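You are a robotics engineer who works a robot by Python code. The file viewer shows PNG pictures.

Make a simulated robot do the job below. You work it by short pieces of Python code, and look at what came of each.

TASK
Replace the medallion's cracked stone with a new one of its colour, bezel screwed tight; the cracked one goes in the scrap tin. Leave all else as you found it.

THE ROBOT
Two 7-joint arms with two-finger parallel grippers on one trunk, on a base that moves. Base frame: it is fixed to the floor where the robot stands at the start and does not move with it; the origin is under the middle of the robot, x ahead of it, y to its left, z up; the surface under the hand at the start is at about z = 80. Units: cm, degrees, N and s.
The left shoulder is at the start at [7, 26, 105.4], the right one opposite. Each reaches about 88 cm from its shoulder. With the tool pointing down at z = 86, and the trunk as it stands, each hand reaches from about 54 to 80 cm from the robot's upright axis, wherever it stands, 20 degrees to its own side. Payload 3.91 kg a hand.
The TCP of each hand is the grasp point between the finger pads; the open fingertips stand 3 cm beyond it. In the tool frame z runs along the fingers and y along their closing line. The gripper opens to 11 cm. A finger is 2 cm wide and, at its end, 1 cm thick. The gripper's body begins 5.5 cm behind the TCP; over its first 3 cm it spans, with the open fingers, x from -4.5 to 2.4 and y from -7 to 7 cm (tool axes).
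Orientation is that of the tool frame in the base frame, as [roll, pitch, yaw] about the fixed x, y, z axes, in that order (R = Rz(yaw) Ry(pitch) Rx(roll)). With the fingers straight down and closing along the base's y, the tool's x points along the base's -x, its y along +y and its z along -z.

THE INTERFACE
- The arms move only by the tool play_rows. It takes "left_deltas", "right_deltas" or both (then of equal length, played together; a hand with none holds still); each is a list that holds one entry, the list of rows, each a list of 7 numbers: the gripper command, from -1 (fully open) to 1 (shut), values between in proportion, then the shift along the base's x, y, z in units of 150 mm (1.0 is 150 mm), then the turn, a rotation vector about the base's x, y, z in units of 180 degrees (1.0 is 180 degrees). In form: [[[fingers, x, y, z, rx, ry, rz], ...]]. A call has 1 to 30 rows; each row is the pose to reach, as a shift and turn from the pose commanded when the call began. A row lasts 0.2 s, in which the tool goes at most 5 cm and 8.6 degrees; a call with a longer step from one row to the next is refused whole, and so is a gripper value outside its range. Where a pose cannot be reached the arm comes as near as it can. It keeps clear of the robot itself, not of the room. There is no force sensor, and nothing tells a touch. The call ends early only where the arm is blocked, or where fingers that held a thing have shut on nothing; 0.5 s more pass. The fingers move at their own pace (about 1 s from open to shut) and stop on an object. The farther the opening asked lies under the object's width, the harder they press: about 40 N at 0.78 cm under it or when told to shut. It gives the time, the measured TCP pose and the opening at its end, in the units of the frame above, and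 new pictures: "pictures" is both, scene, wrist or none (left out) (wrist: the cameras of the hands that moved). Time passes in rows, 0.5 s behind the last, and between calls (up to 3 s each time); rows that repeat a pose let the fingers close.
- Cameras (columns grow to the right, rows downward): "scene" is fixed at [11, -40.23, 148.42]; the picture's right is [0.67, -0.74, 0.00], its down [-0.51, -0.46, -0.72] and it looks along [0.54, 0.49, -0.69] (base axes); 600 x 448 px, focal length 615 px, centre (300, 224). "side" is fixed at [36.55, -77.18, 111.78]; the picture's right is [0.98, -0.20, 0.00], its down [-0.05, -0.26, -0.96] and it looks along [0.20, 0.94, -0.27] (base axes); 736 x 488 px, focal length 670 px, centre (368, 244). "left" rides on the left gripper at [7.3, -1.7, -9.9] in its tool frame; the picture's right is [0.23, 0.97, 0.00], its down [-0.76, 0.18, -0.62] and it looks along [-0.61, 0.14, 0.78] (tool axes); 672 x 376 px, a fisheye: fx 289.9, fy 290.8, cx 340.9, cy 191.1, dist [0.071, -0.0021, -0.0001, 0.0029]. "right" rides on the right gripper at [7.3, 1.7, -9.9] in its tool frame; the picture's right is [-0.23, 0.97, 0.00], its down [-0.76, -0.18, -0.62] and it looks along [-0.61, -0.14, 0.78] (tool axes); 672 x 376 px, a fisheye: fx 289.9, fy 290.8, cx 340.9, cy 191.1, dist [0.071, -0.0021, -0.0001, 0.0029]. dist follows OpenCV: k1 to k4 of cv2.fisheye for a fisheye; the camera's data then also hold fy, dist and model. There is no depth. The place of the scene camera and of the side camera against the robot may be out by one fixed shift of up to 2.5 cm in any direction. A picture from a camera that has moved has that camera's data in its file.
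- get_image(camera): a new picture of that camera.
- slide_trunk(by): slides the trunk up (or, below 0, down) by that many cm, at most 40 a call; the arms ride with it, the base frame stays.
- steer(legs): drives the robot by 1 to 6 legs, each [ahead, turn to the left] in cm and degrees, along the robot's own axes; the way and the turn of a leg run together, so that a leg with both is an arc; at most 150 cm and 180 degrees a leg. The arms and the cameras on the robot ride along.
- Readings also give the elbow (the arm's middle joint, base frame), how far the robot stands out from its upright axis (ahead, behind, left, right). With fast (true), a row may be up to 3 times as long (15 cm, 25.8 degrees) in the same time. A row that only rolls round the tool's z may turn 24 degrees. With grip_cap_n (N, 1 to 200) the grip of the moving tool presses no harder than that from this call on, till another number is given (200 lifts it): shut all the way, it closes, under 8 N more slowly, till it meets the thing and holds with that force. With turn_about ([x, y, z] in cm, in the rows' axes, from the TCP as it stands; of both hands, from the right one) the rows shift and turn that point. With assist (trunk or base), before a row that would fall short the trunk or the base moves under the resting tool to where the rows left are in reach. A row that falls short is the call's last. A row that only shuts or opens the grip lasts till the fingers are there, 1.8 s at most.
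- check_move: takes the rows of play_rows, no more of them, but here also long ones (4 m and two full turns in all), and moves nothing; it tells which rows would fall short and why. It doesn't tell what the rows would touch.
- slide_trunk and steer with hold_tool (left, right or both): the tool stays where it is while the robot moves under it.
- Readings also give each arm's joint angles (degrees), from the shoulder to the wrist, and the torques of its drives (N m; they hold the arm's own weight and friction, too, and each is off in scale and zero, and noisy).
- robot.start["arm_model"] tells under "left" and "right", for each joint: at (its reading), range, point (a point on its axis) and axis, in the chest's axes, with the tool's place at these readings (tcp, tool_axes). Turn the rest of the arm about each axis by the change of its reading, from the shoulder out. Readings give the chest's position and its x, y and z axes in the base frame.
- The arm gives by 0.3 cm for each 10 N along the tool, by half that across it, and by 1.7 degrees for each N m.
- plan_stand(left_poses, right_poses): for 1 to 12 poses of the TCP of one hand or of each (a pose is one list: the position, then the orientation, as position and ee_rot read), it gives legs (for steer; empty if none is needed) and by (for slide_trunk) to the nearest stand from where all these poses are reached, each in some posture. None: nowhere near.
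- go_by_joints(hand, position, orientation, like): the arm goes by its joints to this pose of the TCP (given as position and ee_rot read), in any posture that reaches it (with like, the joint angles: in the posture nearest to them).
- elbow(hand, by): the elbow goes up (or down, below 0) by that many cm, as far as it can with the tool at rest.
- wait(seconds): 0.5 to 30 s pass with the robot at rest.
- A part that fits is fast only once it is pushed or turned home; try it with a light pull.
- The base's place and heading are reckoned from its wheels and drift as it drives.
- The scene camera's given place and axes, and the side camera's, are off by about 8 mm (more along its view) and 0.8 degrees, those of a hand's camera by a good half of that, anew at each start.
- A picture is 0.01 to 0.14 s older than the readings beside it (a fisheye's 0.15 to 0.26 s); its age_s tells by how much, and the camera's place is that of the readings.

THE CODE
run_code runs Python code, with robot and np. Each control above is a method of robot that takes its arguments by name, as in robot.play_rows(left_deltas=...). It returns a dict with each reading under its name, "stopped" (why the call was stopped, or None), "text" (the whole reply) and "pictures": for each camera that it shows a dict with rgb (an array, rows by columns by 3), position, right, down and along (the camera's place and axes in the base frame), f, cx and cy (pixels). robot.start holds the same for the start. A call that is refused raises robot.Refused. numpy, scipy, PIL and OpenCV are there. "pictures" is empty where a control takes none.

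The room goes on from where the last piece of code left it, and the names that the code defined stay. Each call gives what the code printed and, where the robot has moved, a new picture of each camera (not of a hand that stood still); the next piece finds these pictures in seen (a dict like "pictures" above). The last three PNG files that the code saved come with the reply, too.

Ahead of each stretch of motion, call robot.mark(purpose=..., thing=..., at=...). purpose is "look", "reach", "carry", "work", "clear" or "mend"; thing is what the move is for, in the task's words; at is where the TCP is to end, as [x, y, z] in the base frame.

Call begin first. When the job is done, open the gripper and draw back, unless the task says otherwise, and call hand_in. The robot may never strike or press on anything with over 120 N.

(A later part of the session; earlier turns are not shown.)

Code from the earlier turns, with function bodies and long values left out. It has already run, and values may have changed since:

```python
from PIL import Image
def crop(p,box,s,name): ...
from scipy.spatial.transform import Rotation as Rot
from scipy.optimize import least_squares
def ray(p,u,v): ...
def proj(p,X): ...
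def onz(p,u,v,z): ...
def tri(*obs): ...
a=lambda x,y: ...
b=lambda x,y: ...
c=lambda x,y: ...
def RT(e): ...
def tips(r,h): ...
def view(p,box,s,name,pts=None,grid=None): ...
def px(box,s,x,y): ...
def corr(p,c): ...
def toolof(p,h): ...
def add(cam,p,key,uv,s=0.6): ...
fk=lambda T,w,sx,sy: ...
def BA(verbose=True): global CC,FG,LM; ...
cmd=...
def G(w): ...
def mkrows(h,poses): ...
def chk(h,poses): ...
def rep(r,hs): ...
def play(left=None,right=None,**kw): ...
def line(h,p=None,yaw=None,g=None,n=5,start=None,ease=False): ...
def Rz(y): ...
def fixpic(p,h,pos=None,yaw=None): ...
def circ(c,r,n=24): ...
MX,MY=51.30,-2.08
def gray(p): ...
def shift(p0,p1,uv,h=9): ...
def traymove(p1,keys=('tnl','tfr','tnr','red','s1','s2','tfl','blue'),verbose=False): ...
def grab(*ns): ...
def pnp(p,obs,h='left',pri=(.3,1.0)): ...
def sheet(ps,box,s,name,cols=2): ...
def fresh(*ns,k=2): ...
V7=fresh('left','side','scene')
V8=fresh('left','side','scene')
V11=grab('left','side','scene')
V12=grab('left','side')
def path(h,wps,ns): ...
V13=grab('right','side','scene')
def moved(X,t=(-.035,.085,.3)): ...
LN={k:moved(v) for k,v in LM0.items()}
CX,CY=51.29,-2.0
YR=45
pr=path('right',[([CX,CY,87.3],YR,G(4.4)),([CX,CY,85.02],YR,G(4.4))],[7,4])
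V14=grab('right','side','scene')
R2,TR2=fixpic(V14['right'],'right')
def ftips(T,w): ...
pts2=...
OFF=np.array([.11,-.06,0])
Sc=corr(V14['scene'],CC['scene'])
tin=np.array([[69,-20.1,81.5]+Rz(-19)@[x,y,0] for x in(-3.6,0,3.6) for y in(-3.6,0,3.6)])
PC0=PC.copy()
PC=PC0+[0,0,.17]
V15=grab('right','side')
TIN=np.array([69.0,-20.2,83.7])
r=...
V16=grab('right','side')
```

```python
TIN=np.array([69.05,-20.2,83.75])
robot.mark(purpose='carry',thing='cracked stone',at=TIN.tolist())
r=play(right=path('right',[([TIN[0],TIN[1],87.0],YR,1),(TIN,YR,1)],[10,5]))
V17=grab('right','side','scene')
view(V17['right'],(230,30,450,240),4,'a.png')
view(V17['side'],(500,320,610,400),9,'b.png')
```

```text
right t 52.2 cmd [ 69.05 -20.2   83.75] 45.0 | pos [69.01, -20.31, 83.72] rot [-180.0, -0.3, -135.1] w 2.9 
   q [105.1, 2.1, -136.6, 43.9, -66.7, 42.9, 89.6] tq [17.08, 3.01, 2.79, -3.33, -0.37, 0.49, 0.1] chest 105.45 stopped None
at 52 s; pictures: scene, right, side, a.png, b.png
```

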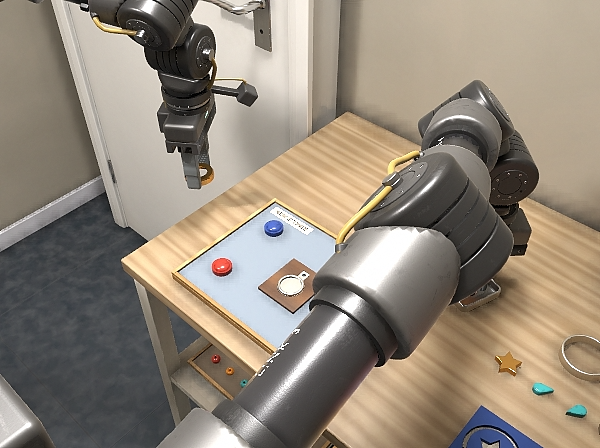

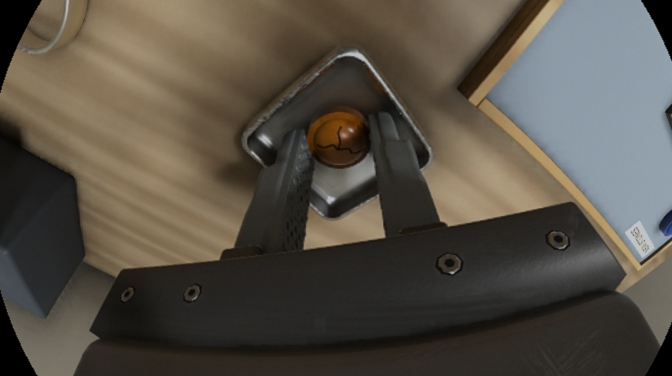

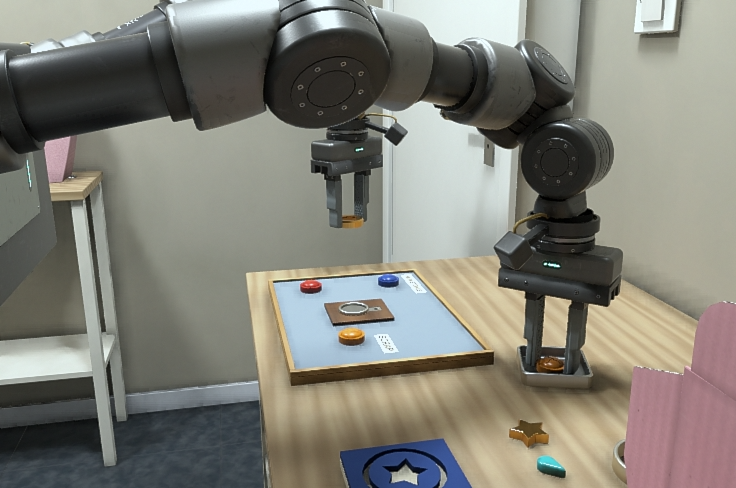

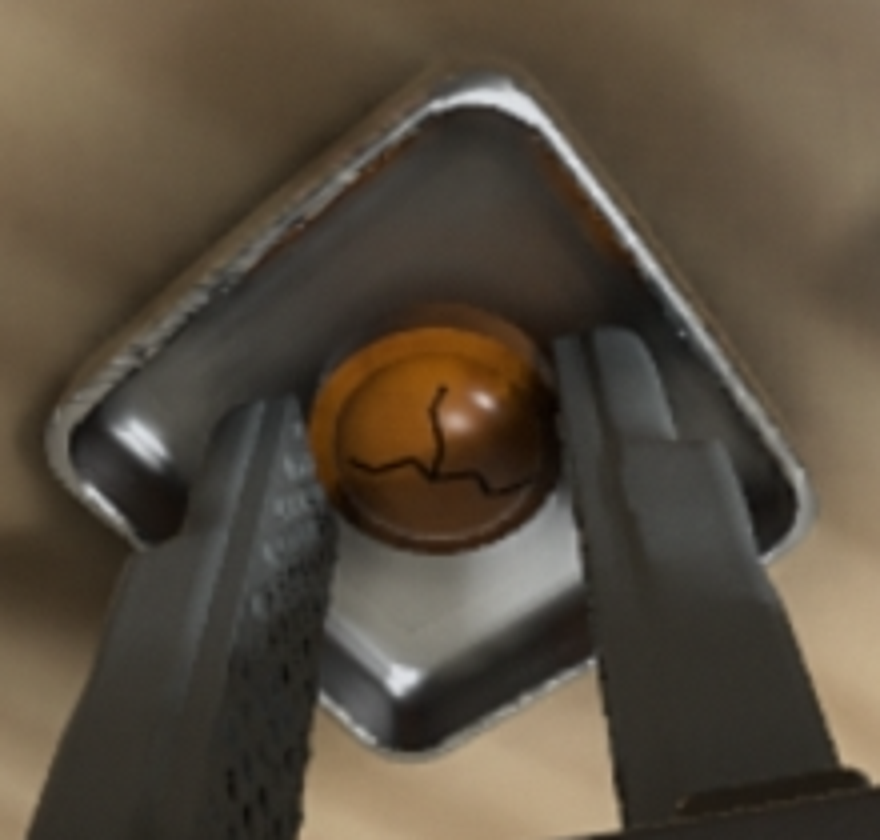

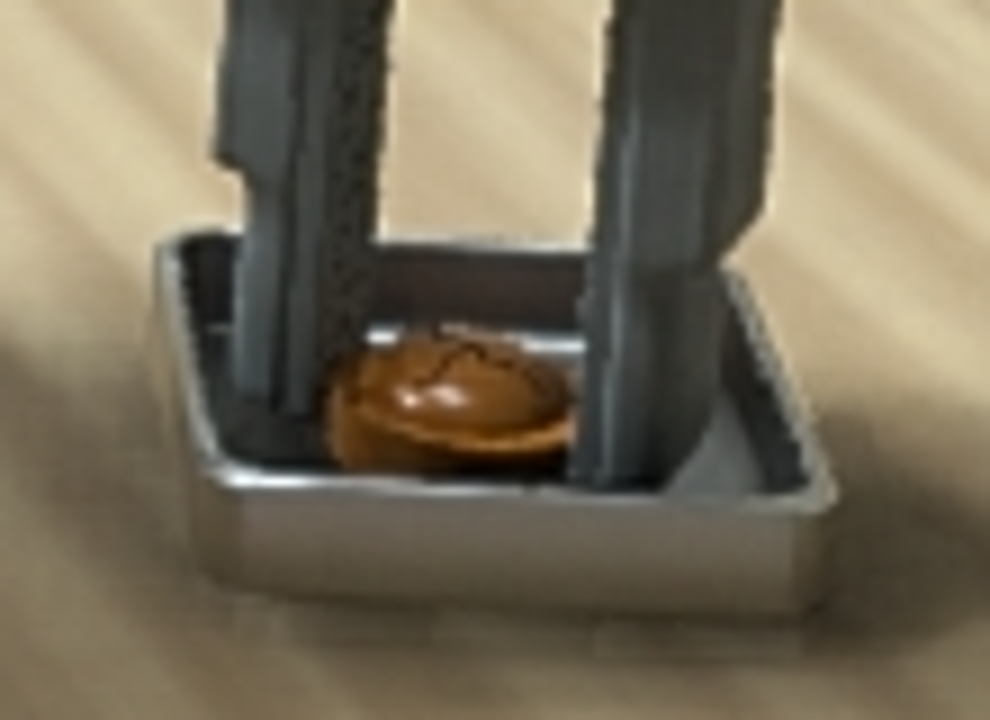

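```python
robot.mark(purpose='clear',thing='cracked stone',at=[TIN[0],TIN[1],86.8])
ps=[(TIN,YR,G(3.6))];ps+=line('right',[TIN[0],TIN[1],86.8],n=3,start=ps[-1])
r=play(right=ps)
PA=np.array([LN['amber'][0],LN['amber'][1],84.70])+OFF
robot.mark(purpose='reach',thing='new amber stone',at=PA.tolist())
r=play(right=path('right',[([PA[0],PA[1],87.0],YR,G(4.4)),(PA,YR,G(4.4))],[9,4]))
V18=grab('right','side','scene');R3,TR3=fixpic(V18['right'],'right',pos=PA-OFF)
R2b,TR2b=fixpic(V15['right'],'right',pos=PC-OFF)
i1=view(corr(R2b,CC['right']),(285,85,395,185),7,None,circ([CX,CY,82.47],1.5))
i2=view(corr(R3,CC['right']),(285,85,395,185),7,None,circ(PA-OFF-[0,0,85.19-82.47],1.5))
W=Image.new('RGB',(1540,700));W.paste(i1,(0,0));W.paste(i2,(770,0));W.save('a.png')
view(corr(V18['side'],CC['side']),(315,295,395,360),12,'b.png',ftips(TR3,4.4))
```

```text
right t 53.6 cmd [ 69.05 -20.2   86.8 ] 45.0 | pos [69.09, -20.23, 86.81] rot [-179.9, -0.2, -135.0] w 3.58 
   q [107.8, 0.9, -138.3, 42.5, -68.6, 46.6, 87.9] tq [17.76, 3.12, 2.43, -4.2, -0.45, 0.56, 0.06] chest 105.45 stopped None
right t 56.6 cmd [ 49.66 -10.    84.7 ] 45.0 | pos [49.57, -10.1, 84.81] rot [-179.9, 0.3, -135.1] w 4.37 
   q [111.6, 13.3, -111.1, 104.7, -69.3, 16.1, 135.6] tq [13.21, 2.77, 5.88, -1.89, -0.5, 0.41, -0.01] chest 105.39 stopped None
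at 57 s; pictures: scene, right, side, a.png, b.png
```

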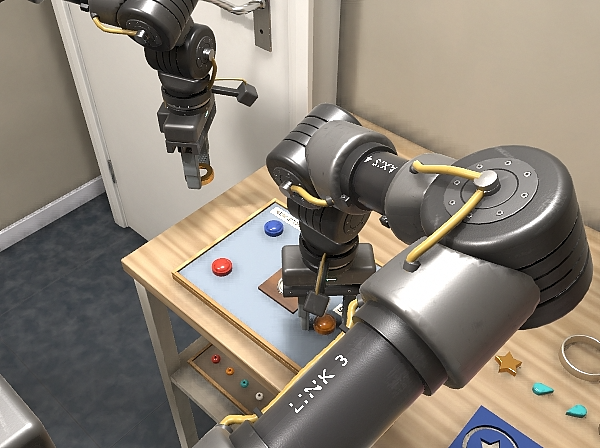

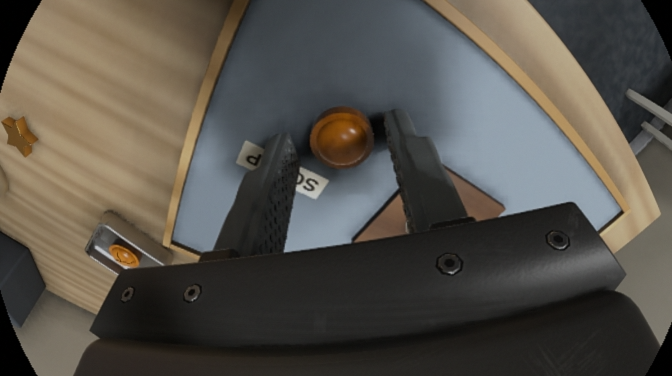

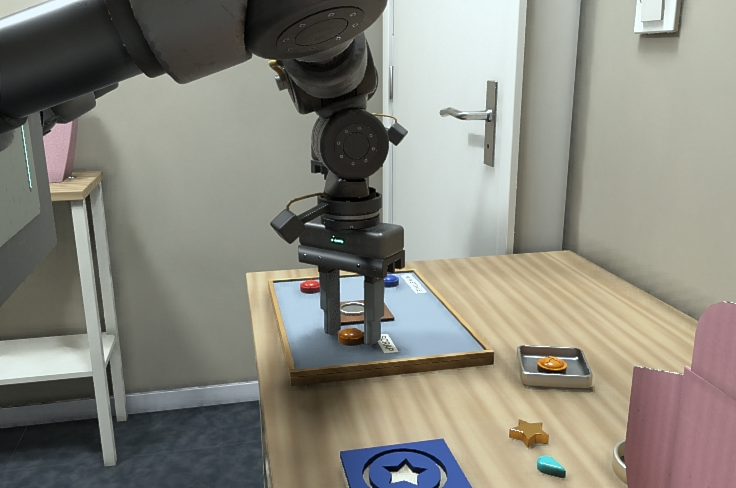

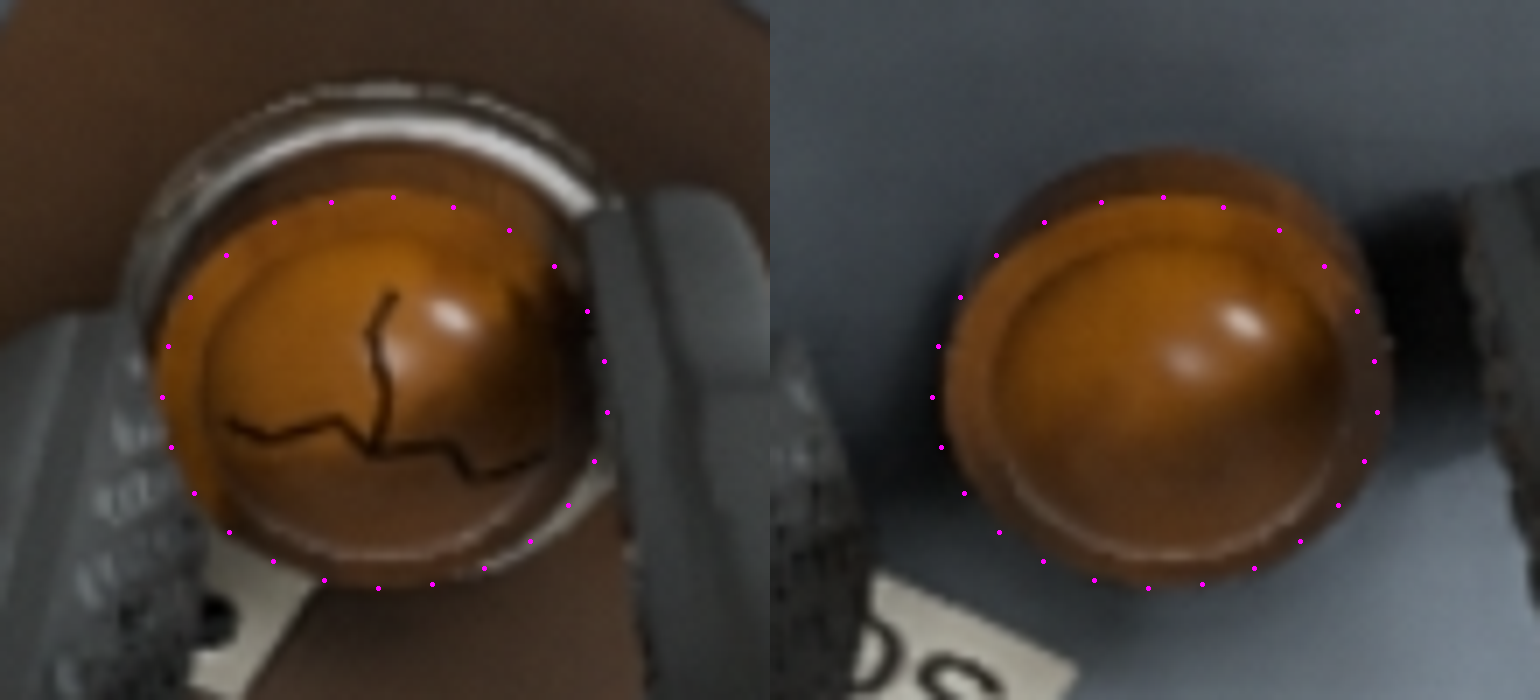

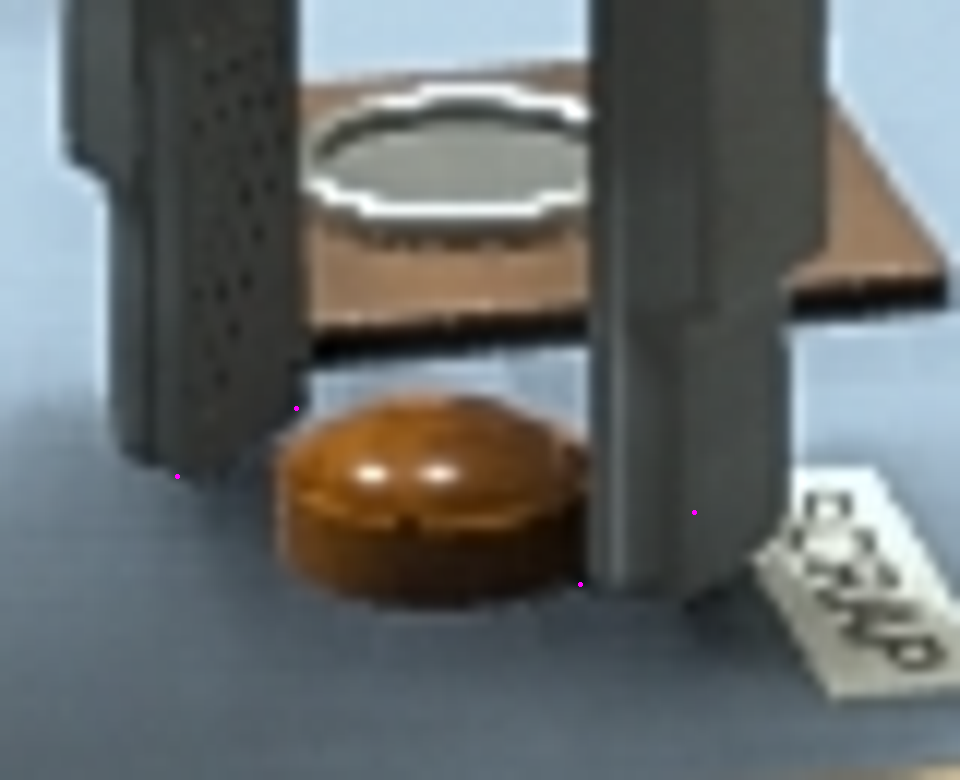

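```python
r=play(right=[(PA,YR,1.),(PA,YR,1.)])
if 2.6<r['right_width']<3.25:
    robot.mark(purpose='carry',thing='new amber stone',at=PC.tolist())
    r=play(right=path('right',[(PA+[0,0,2.0],YR,1),(PC+[0,0,1.6],YR,1),(PC+[0,0,.55],YR,1)],[3,6,3]))
V19=grab('right','side');R4,TR4=fixpic(V19['right'],'right',pos=cmd['right']['p']-OFF)
pp=np.r_[circ([CX,CY,81.6],1.9),[LN[k] for k in['pnl','pnr','pfl','pfr']]]
i1=view(corr(R2b,CC['right']),(280,80,400,195),6,None,pp)
i2=view(corr(R4,CC['right']),(280,80,400,195),6,None,pp)
W=Image.new('RGB',(1440,690));W.paste(i1,(0,0));W.paste(i2,(720,0));W.save('a.png')
sheet([V15['side'],V19['side']],(320,270,400,330),9,'b.png')
for k in['pnl','pnr','pfl']:
    u0=proj(corr(R2b,CC['right']),LN[k])[0];u1=proj(corr(R4,CC['right']),LN[k])[0]
    print(k,(u1-u0).round(2),shift(R2b,R4,u0,7))
print('stone',shift(R2b,R4,(339,137),24))
```

```text
right t 58.7 cmd [ 49.66 -10.    84.7 ] 45.0 | pos [49.58, -10.14, 84.81] rot [-179.9, 0.2, -135.1] w 2.89 
   q [111.6, 13.3, -111.0, 104.7, -69.5, 16.2, 135.6] tq [13.36, 3.37, 6.11, -1.72, -0.4, 0.45, 0.11] chest 105.39 stopped None
right t 61.5 cmd [51.4  -2.06 85.74] 45.0 | pos [51.4, -2.1, 85.79] rot [-179.9, 0.0, -135.2] w 2.89 
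   q [111.5, 1.0, -110.0, 90.7, -70.2, 21.2, 134.7] tq [14.04, 4.61, 5.95, -2.24, -0.41, 0.42, 0.06] chest 105.39 stopped None
pnl [-2.79 -4.48] (array([-4.773224, -6.171652], dtype=float32), 0.9931706752523142)
pnr [ 1.21 -2.05] (array([ 0.60201454, -2.7553568 ], dtype=float32), 0.9953249338338964)
pfl [-0.16 -6.06] (array([-0.8574071, -8.895334 ], dtype=float32), 0.9952291421954573)
stone (array([-0.13707685, -0.01832914], dtype=float32), 0.928988492475191)
at 61 s; pictures: scene, right, side, a.png, b.png
```

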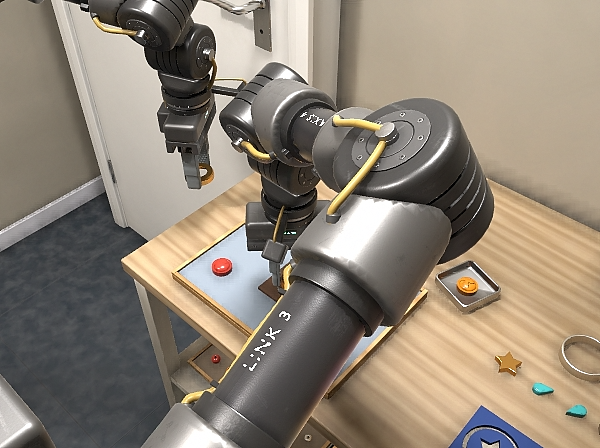

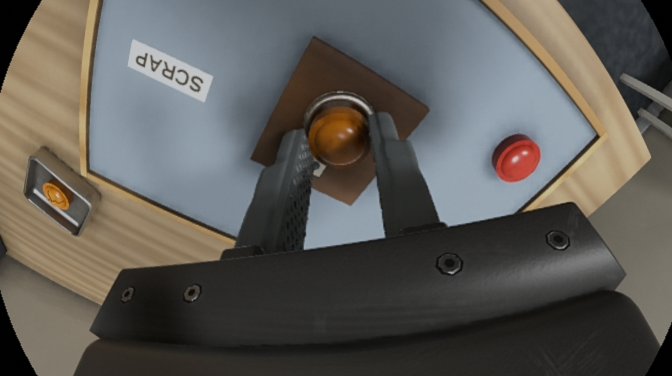

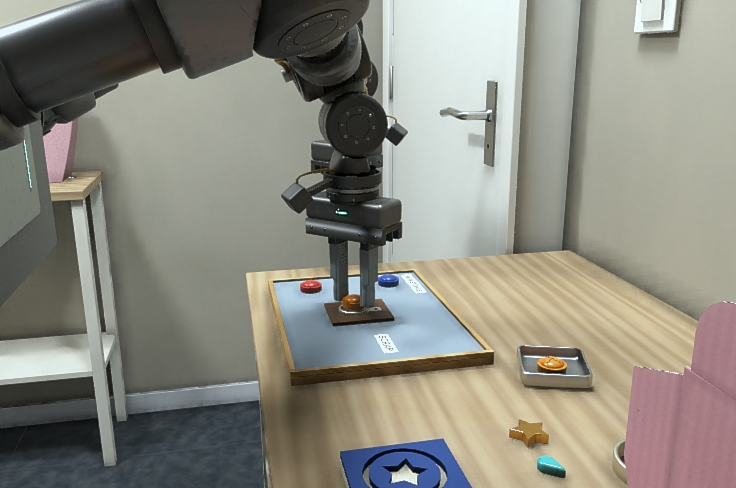

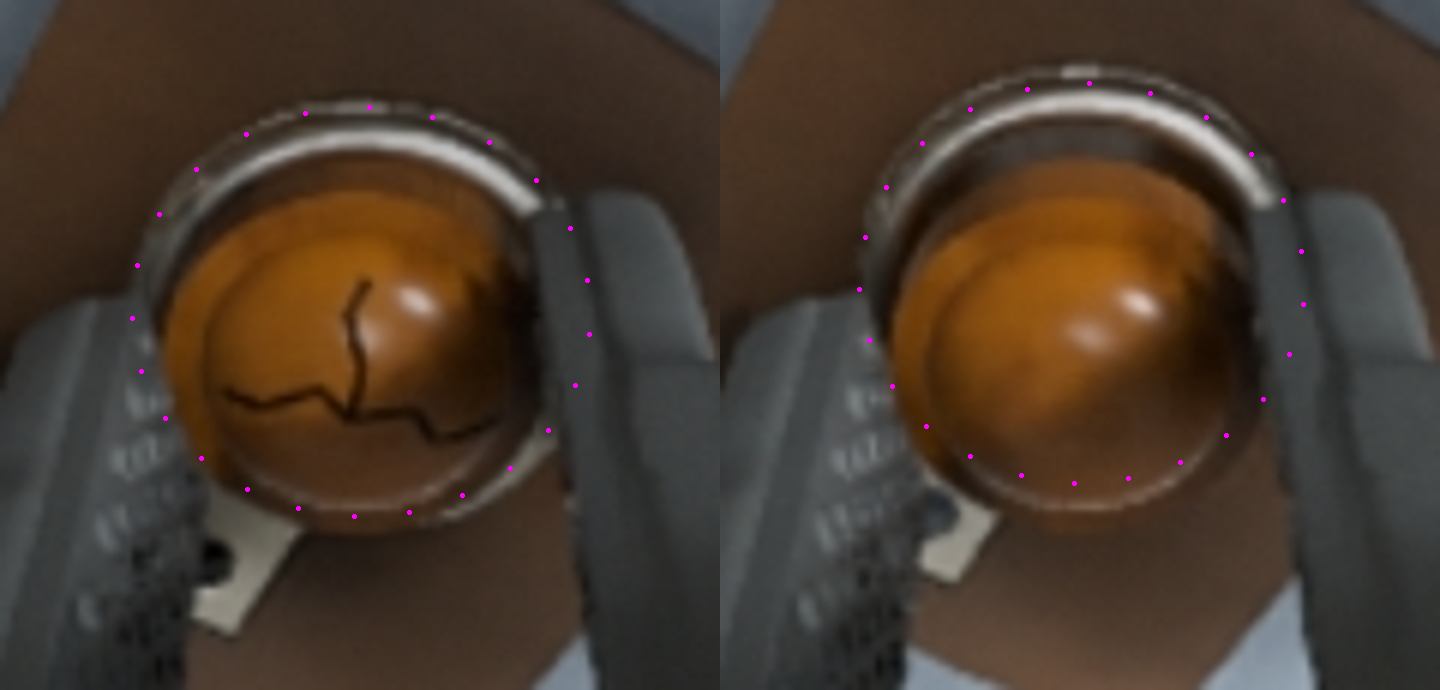

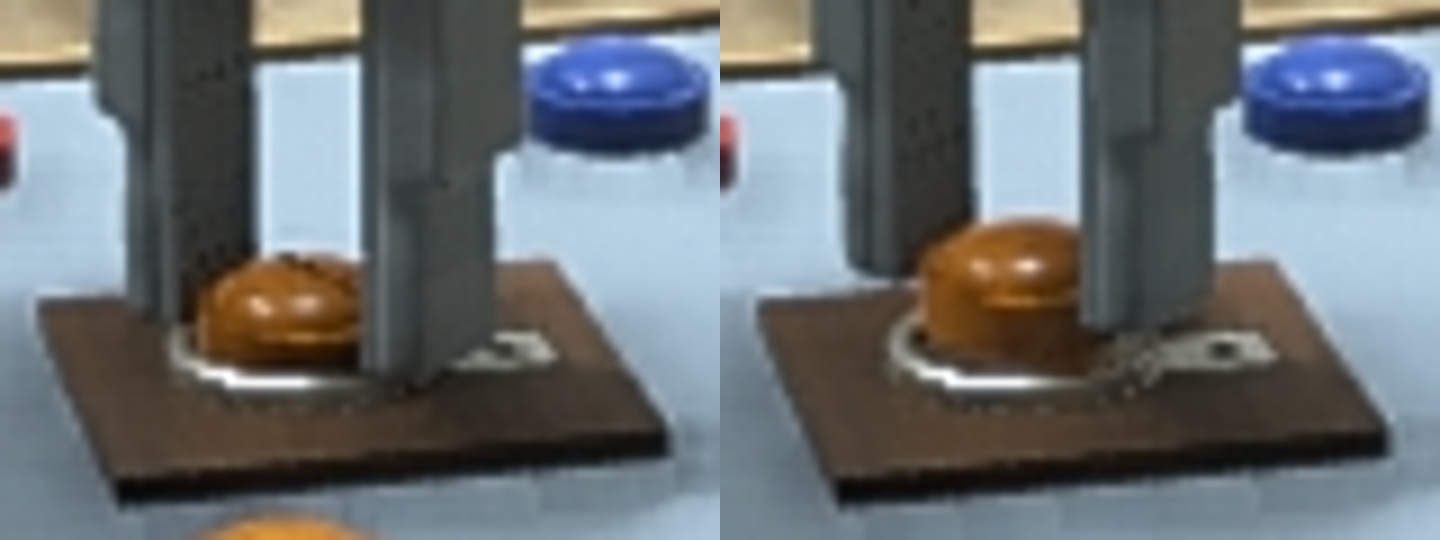

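```python
PD=PC+[-.03,-.03,-.05]
ps=line('right',PD,n=3,ease=True);ps+=ps[-1:]
r=play(right=ps)
V20=grab('right','side')
sheet([V15['right'],V20['right']],(280,80,400,195),6,'a.png')
sheet([V15['side'],V20['side']],(320,270,400,330),9,'b.png')
for k in['pnl','pnr','pfl']:
    u0=proj(corr(R2b,CC['right']),LN[k])[0];print(k,shift(R2b,V20['right'],u0,7))
print('stone',shift(V19['right'],V20['right'],(339,137),20))
```

```text
right t 62.5 cmd [51.37 -2.09 85.14] 45.0 | pos [51.45, -2.17, 85.29] rot [180.0, 0.0, -135.2] w 2.89 
   q [110.9, 1.2, -110.1, 90.9, -70.0, 20.6, 134.9] tq [13.2, 4.51, 5.77, -1.83, -0.56, 0.5, 0.08] chest 105.39 stopped None
pnl (array([-1.6561346 ,  0.38605213], dtype=float32), 0.9939708072089011)
pnr (array([-0.35421848,  1.8785067 ], dtype=float32), 0.9950827040007721)
pfl (array([-0.7035265, -0.3843665], dtype=float32), 0.9985591569049269)
stone (array([-0.22558737,  0.21424198], dtype=float32), 0.997668364909512)
at 63 s; pictures: scene, right, side, a.png, b.png
```

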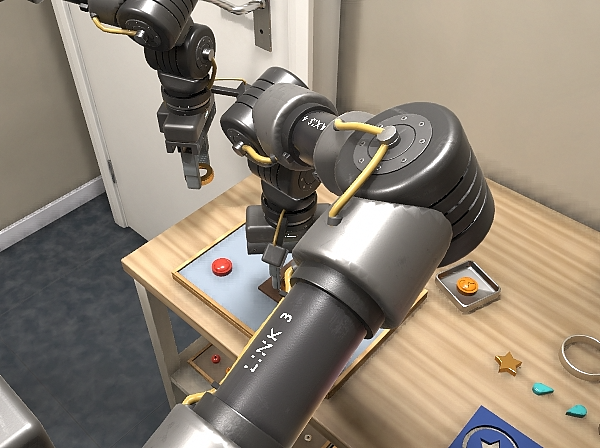

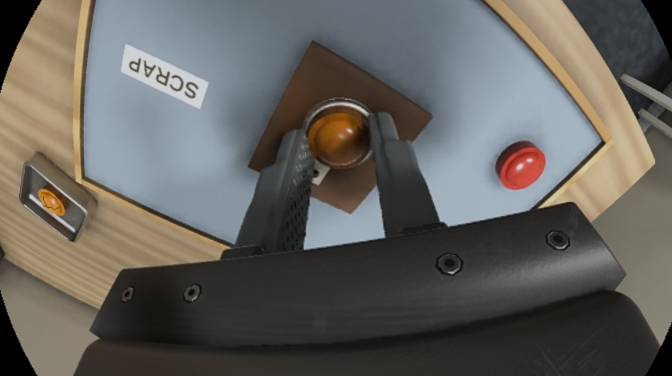

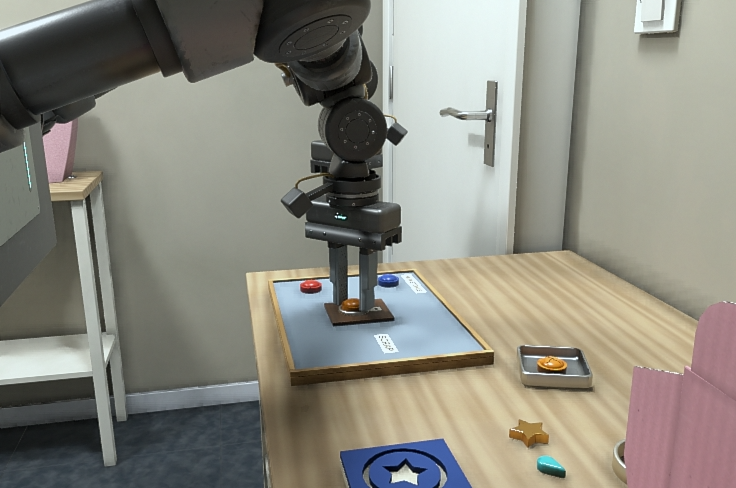

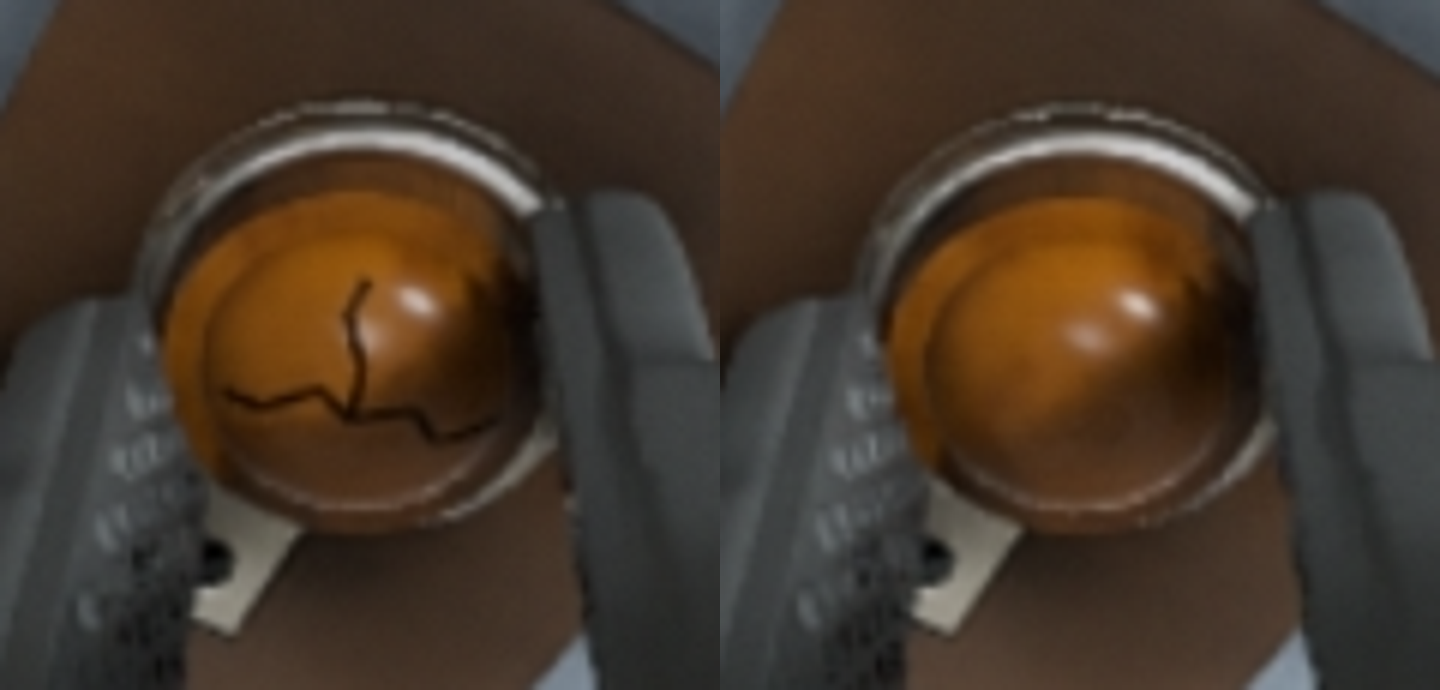

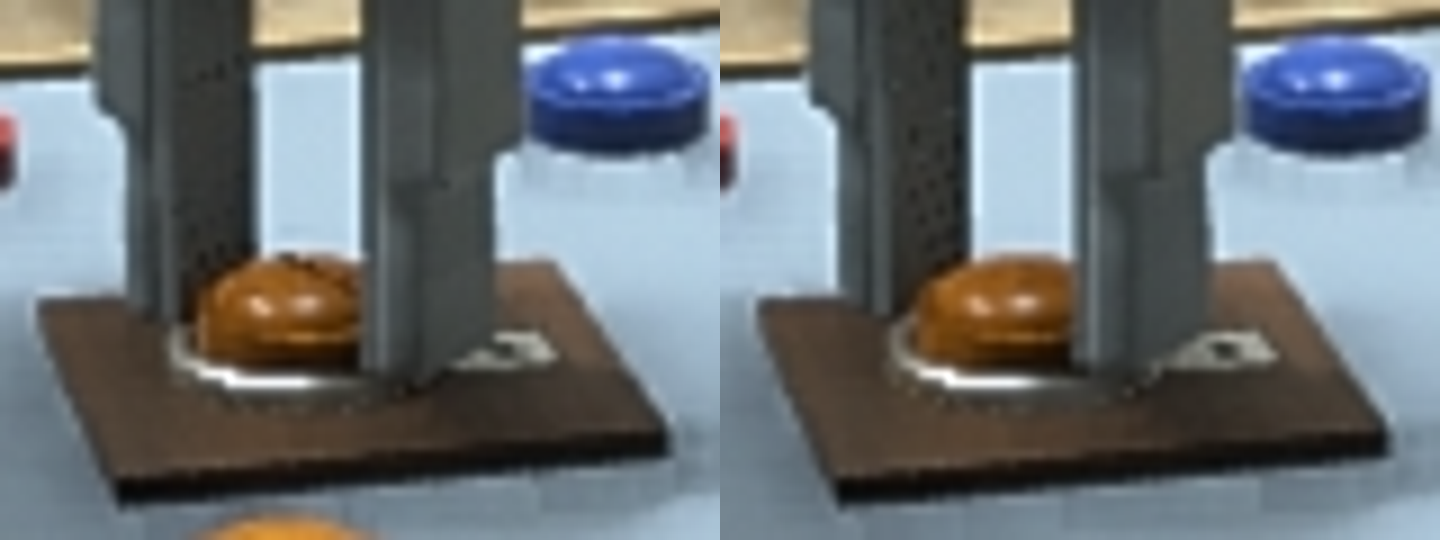

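```python
PR=np.array([57.6,-29.3,93.4])
robot.mark(purpose='clear',thing='new amber stone',at=PR.tolist())
ps=[(PD,YR,G(4.2))];ps+=line('right',PD+[0,0,2.4],n=3,start=ps[-1])
r=play(right=ps)
V21=grab('right','side')
robot.mark(purpose='carry',thing='bezel',at=[MX,MY,85.05])
pr=path('right',[(PR,YR,G(8))],[11]);pr+=pr[-1:]*4
pl=path('left',[([55,21,90],-235,1),([MX,MY,87.8],-235,1),([MX,MY,86.3],-235,1)],[1,10,3]);pl+=pl[-1:]
r=play(left=pl,right=pr)
V22=grab('left','side','scene');traymove(V22['scene'])
sheet([V13['side'],V21['side'],V12['side'],V22['side']],(320,270,400,330),9,'b.png')
La,_=fixpic(V12['left'],'left',pos=[MX,MY,85.55]);Lb,_=fixpic(V22['left'],'left')
La=corr(La,CC['left']);Lb=corr(Lb,CC['left'])
for k in['pnl','pnr','pfl','pfr','tab']:
    u0=proj(La,LN[k])[0];u1=proj(Lb,LN[k])[0]
    print(k,(u1-u0).round(2),shift(La,Lb,u0,7))
sheet([La,Lb],(275,75,410,210),5.5,'a.png')
view(V21['right'],(280,60,400,180),7,'c.png')
```

```text
right t 64.0 cmd [51.37 -2.09 87.54] 45.0 | pos [51.43, -2.25, 87.58] rot [180.0, 0.0, -135.2] w 4.17 
   q [113.0, 1.5, -108.8, 90.8, -71.5, 22.8, 134.3] tq [13.8, 5.28, 5.84, -2.46, -0.43, 0.51, 0.07] chest 105.38 stopped None
left t 67.3 cmd [51.3  -2.08 86.3 ] -235.0 | pos [51.3, -2.2, 86.29] rot [-179.9, 0.2, -55.0] w 4.44 
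   q [112.4, -5.5, -110.8, 84.6, -69.3, 24.3, -54.6] tq [14.8, 1.91, 7.04, -3.28, 0.04, 0.04, 0.0] chest 105.41 stopped None
right t 67.3 cmd [ 57.6 -29.3  93.4] 45.0 | pos [57.57, -29.46, 93.4] rot [-179.9, -0.1, -134.8] w 7.97 
   q [125.2, 27.6, -128.1, 88.1, -71.2, 31.4, 100.0] tq [13.65, -0.83, 5.33, -2.48, -0.52, 0.46, 0.11] chest 105.41 stopped None
tray shift [-0.02  0.06] turn 0.31 n 5
pnl [ 0.31 -7.89] (array([  7.815612, -11.142634], dtype=float32), 0.74402916431427)
pnr [-3.08 -6.8 ] (array([-5.944397, -9.485949], dtype=float32), 0.9857773723917882)
pfl [ 4.18 -6.29] (array([ 2.0870085, -8.442457 ], dtype=float32), 0.9974254624327715)
pfr [ 0.78 -2.51] (array([-2.5292554, -5.2195272], dtype=float32), 0.9808723703902879)
tab [ 1.95 -5.59] (array([-1.1391125, -7.4028196], dtype=float32), 0.9831156778701297)
at 67 s; pictures: scene, right, left, side, b.png, a.png, c.png
```

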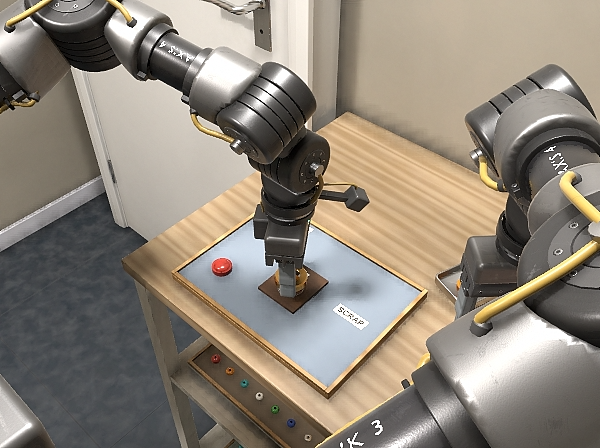

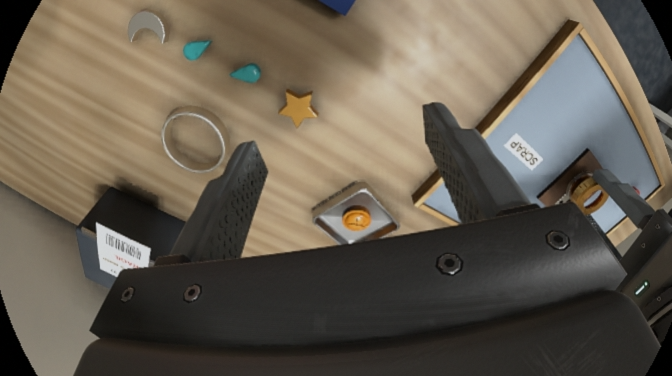

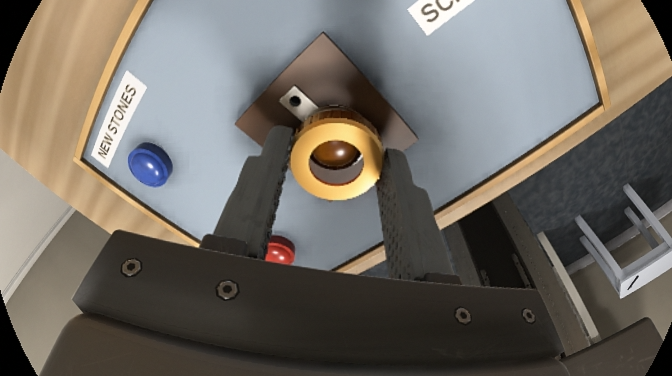

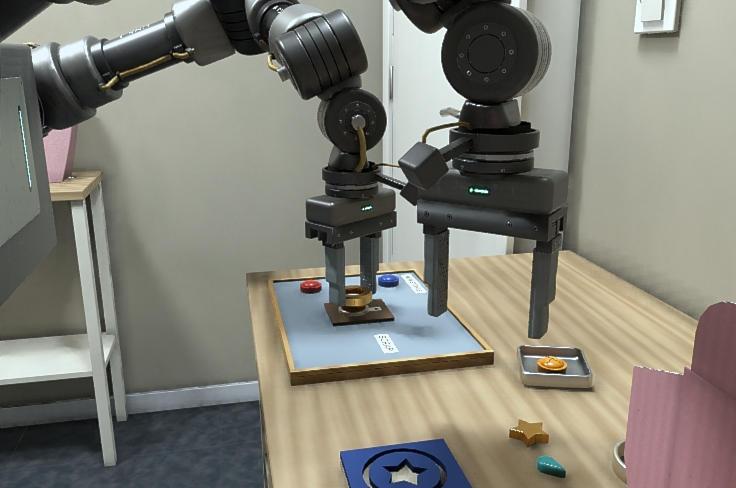

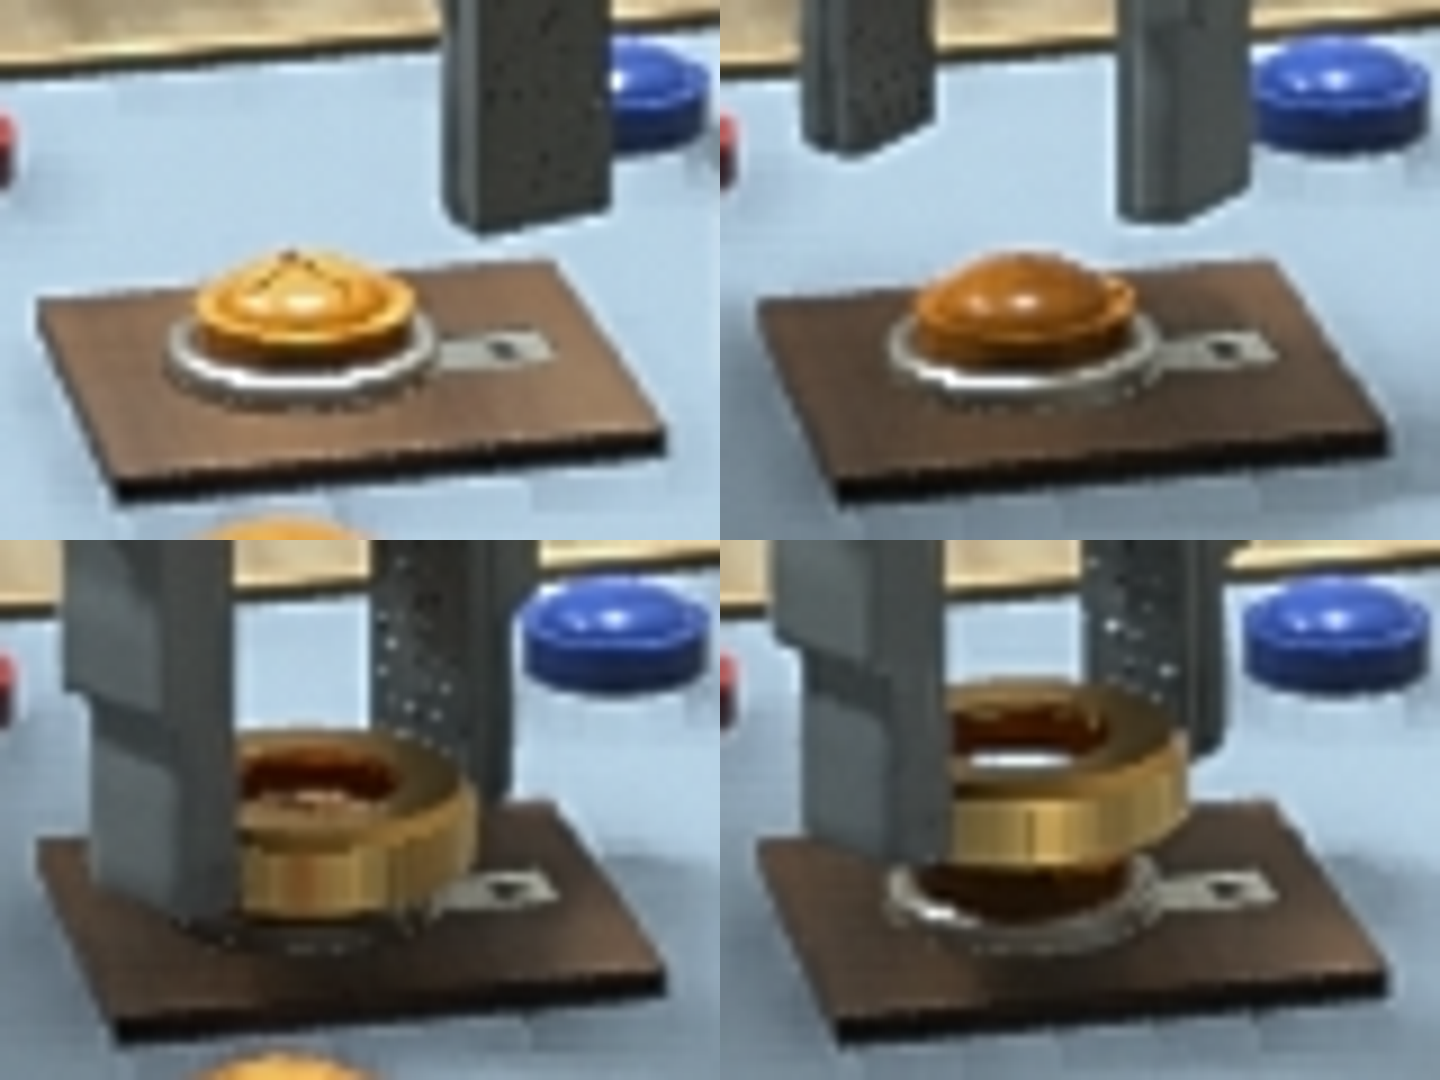

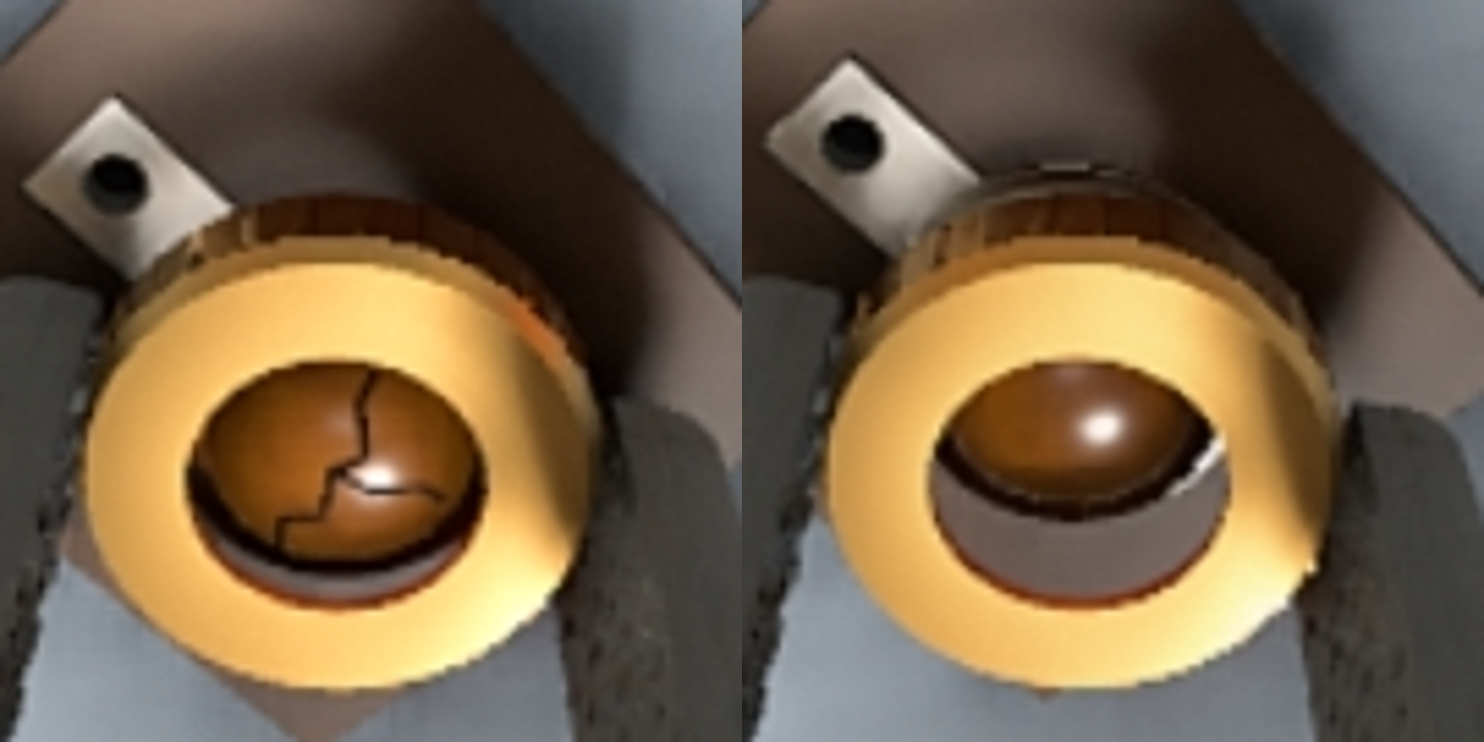

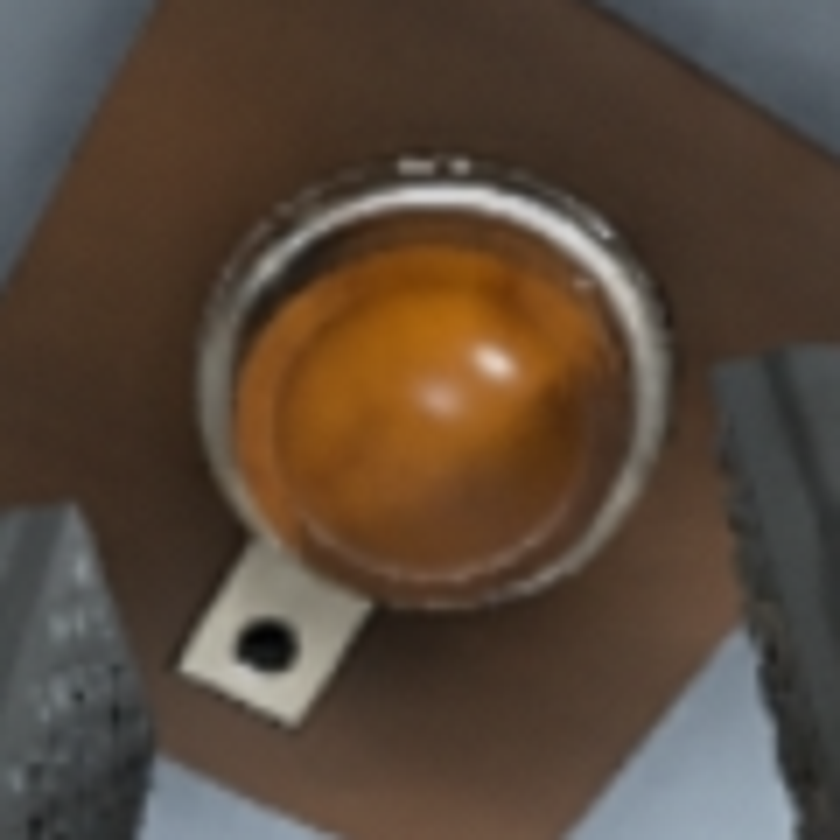

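```python
def relpose(pa,posa,pb,posb,yaw,extra=()):
    A_,_=fixpic(pa,'left',pos=posa,yaw=yaw);B_,TB=fixpic(pb,'left',pos=posb,yaw=yaw)
    A_=corr(A_,CC['left']);B_=corr(B_,CC['left']);obs=[]
    Xs=[LN[k] for k in['pnr','pfl','pfr','s4','tfl','tnr','blue']]+[onz(A_,u,v,81.2) for u,v in extra]
    for X in Xs:
        u0=proj(A_,X)[0].round();X=onz(A_,*u0,X[2]);d=(proj(B_,X)[0]-u0).round().astype(int)
        Bs=dict(B_);Bs['rgb']=np.roll(np.asarray(B_['rgb']),(-d[1],-d[0]),(0,1))
        s,q=shift(A_,Bs,u0,8)
        if q>.95: obs.append((X,u0+d+s))
    piv=np.array(posb)-[0,0,2.6]
    def f(x):
        Rm=Rot.from_rotvec(np.radians(x[3:])).as_matrix()
        return np.r_[np.concatenate([(proj(B_,piv+Rm.T@(X-piv-x[:3]))[0]-uv)/.3 for X,uv in obs]),x[3:]/.5]
    s=least_squares(f,np.zeros(6),loss='soft_l1');print('extra displacement',s.x.round(3),'n',len(obs),'rms',np.sqrt((s.fun**2).mean()).round(2));return s.x
ex=[(119,80),(137,93),(98,180)]
for V,z in((V7,85.11),(V11,85.27),(V12,85.55),(V22,86.3)): x=relpose(V8['left'],[MX,MY,85.3],V['left'],[MX,MY,z],-235,ex)
```

```text
Traceback (most recent call last):
  File "code39", line 17, in <module>
    for V,z in((V7,85.11),(V11,85.27),(V12,85.55),(V22,86.3)): x=relpose(V8['left'],[MX,MY,85.3],V['left'],[MX,MY,z],-235,ex)
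                                                                 ~~~~~~~^^^^^^^^^^^^^^^^^^^^^^^^^^^^^^^^^^^^^^^^^^^^^^^^^^^^^
  File "code39", line 9, in relpose
    s,q=shift(A_,Bs,u0,8)
        ~~~~~^^^^^^^^^^^^
  File "code13", line 7, in shift
    res=cv2.matchTemplate(Bm,A,cv2.TM_CCOEFF_NORMED);_,mx,_,loc=cv2.minMaxLoc(res)
cv2.error: OpenCV(4.12.0) /io/opencv/modules/imgproc/src/templmatch.cpp:1179: error: (-215:Assertion failed) _img.size().height <= _templ.size().height && _img.size().width <= _templ.size().width in function 'matchTemplate'
at 67 s; pictures: none, as the robot has not moved
```

```python
_shift=shift
def shift(p0,p1,uv,h=9):
    try: return _shift(p0,p1,uv,h)
    except Exception: return np.zeros(2),0.
for V,z in((V7,85.11),(V11,85.27),(V12,85.55),(V22,86.3)): x=relpose(V8['left'],[MX,MY,85.3],V['left'],[MX,MY,z],-235,ex)
```

```text
extra displacement [-0.002 -0.002  0.135 -0.233 -0.065 -1.761] n 9 rms 0.98
extra displacement [ 0.015  0.011  0.13  -0.145 -0.061 -0.66 ] n 9 rms 0.41
extra displacement [ 0.056 -0.014  0.118 -0.114 -0.016 -0.132] n 9 rms 0.51
extra displacement [-0.14  -0.057  0.188  0.082 -0.297 -0.209] n 9 rms 0.52
at 67 s; pictures: none, as the robot has not moved
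```

```python
ps=line('left',[MX+.12,MY+.05,85.9],n=2);ps+=line('left',[MX+.12,MY+.05,85.2],n=3,start=ps[-1],ease=True);ps+=ps[-1:]
r=play(left=ps)
V23=grab('left','side')
x=relpose(V11['left'],[MX,MY,85.27],V23['left'],[MX,MY,85.2],-235,ex)
sheet([V11['left'],V23['left']],(275,75,410,210),5.5,'a.png')
sheet([V11['side'],V23['side']],(320,285,400,330),9,'b.png')
```

```text
left t 68.8 cmd [51.42 -2.03 85.2 ] -235.0 | pos [51.32, -2.11, 85.26] rot [-179.9, 0.2, -55.0] w 4.44 
   q [111.3, -5.4, -111.3, 84.6, -68.8, 23.2, -54.7] tq [14.69, 2.2, 6.98, -3.68, 0.02, 0.04, 0.07] chest 105.41 stopped None
extra displacement [ 0.     0.071  0.014  0.251 -0.266  0.465] n 9 rms 0.42
at 69 s; pictures: scene, left, side, a.png, b.png
```

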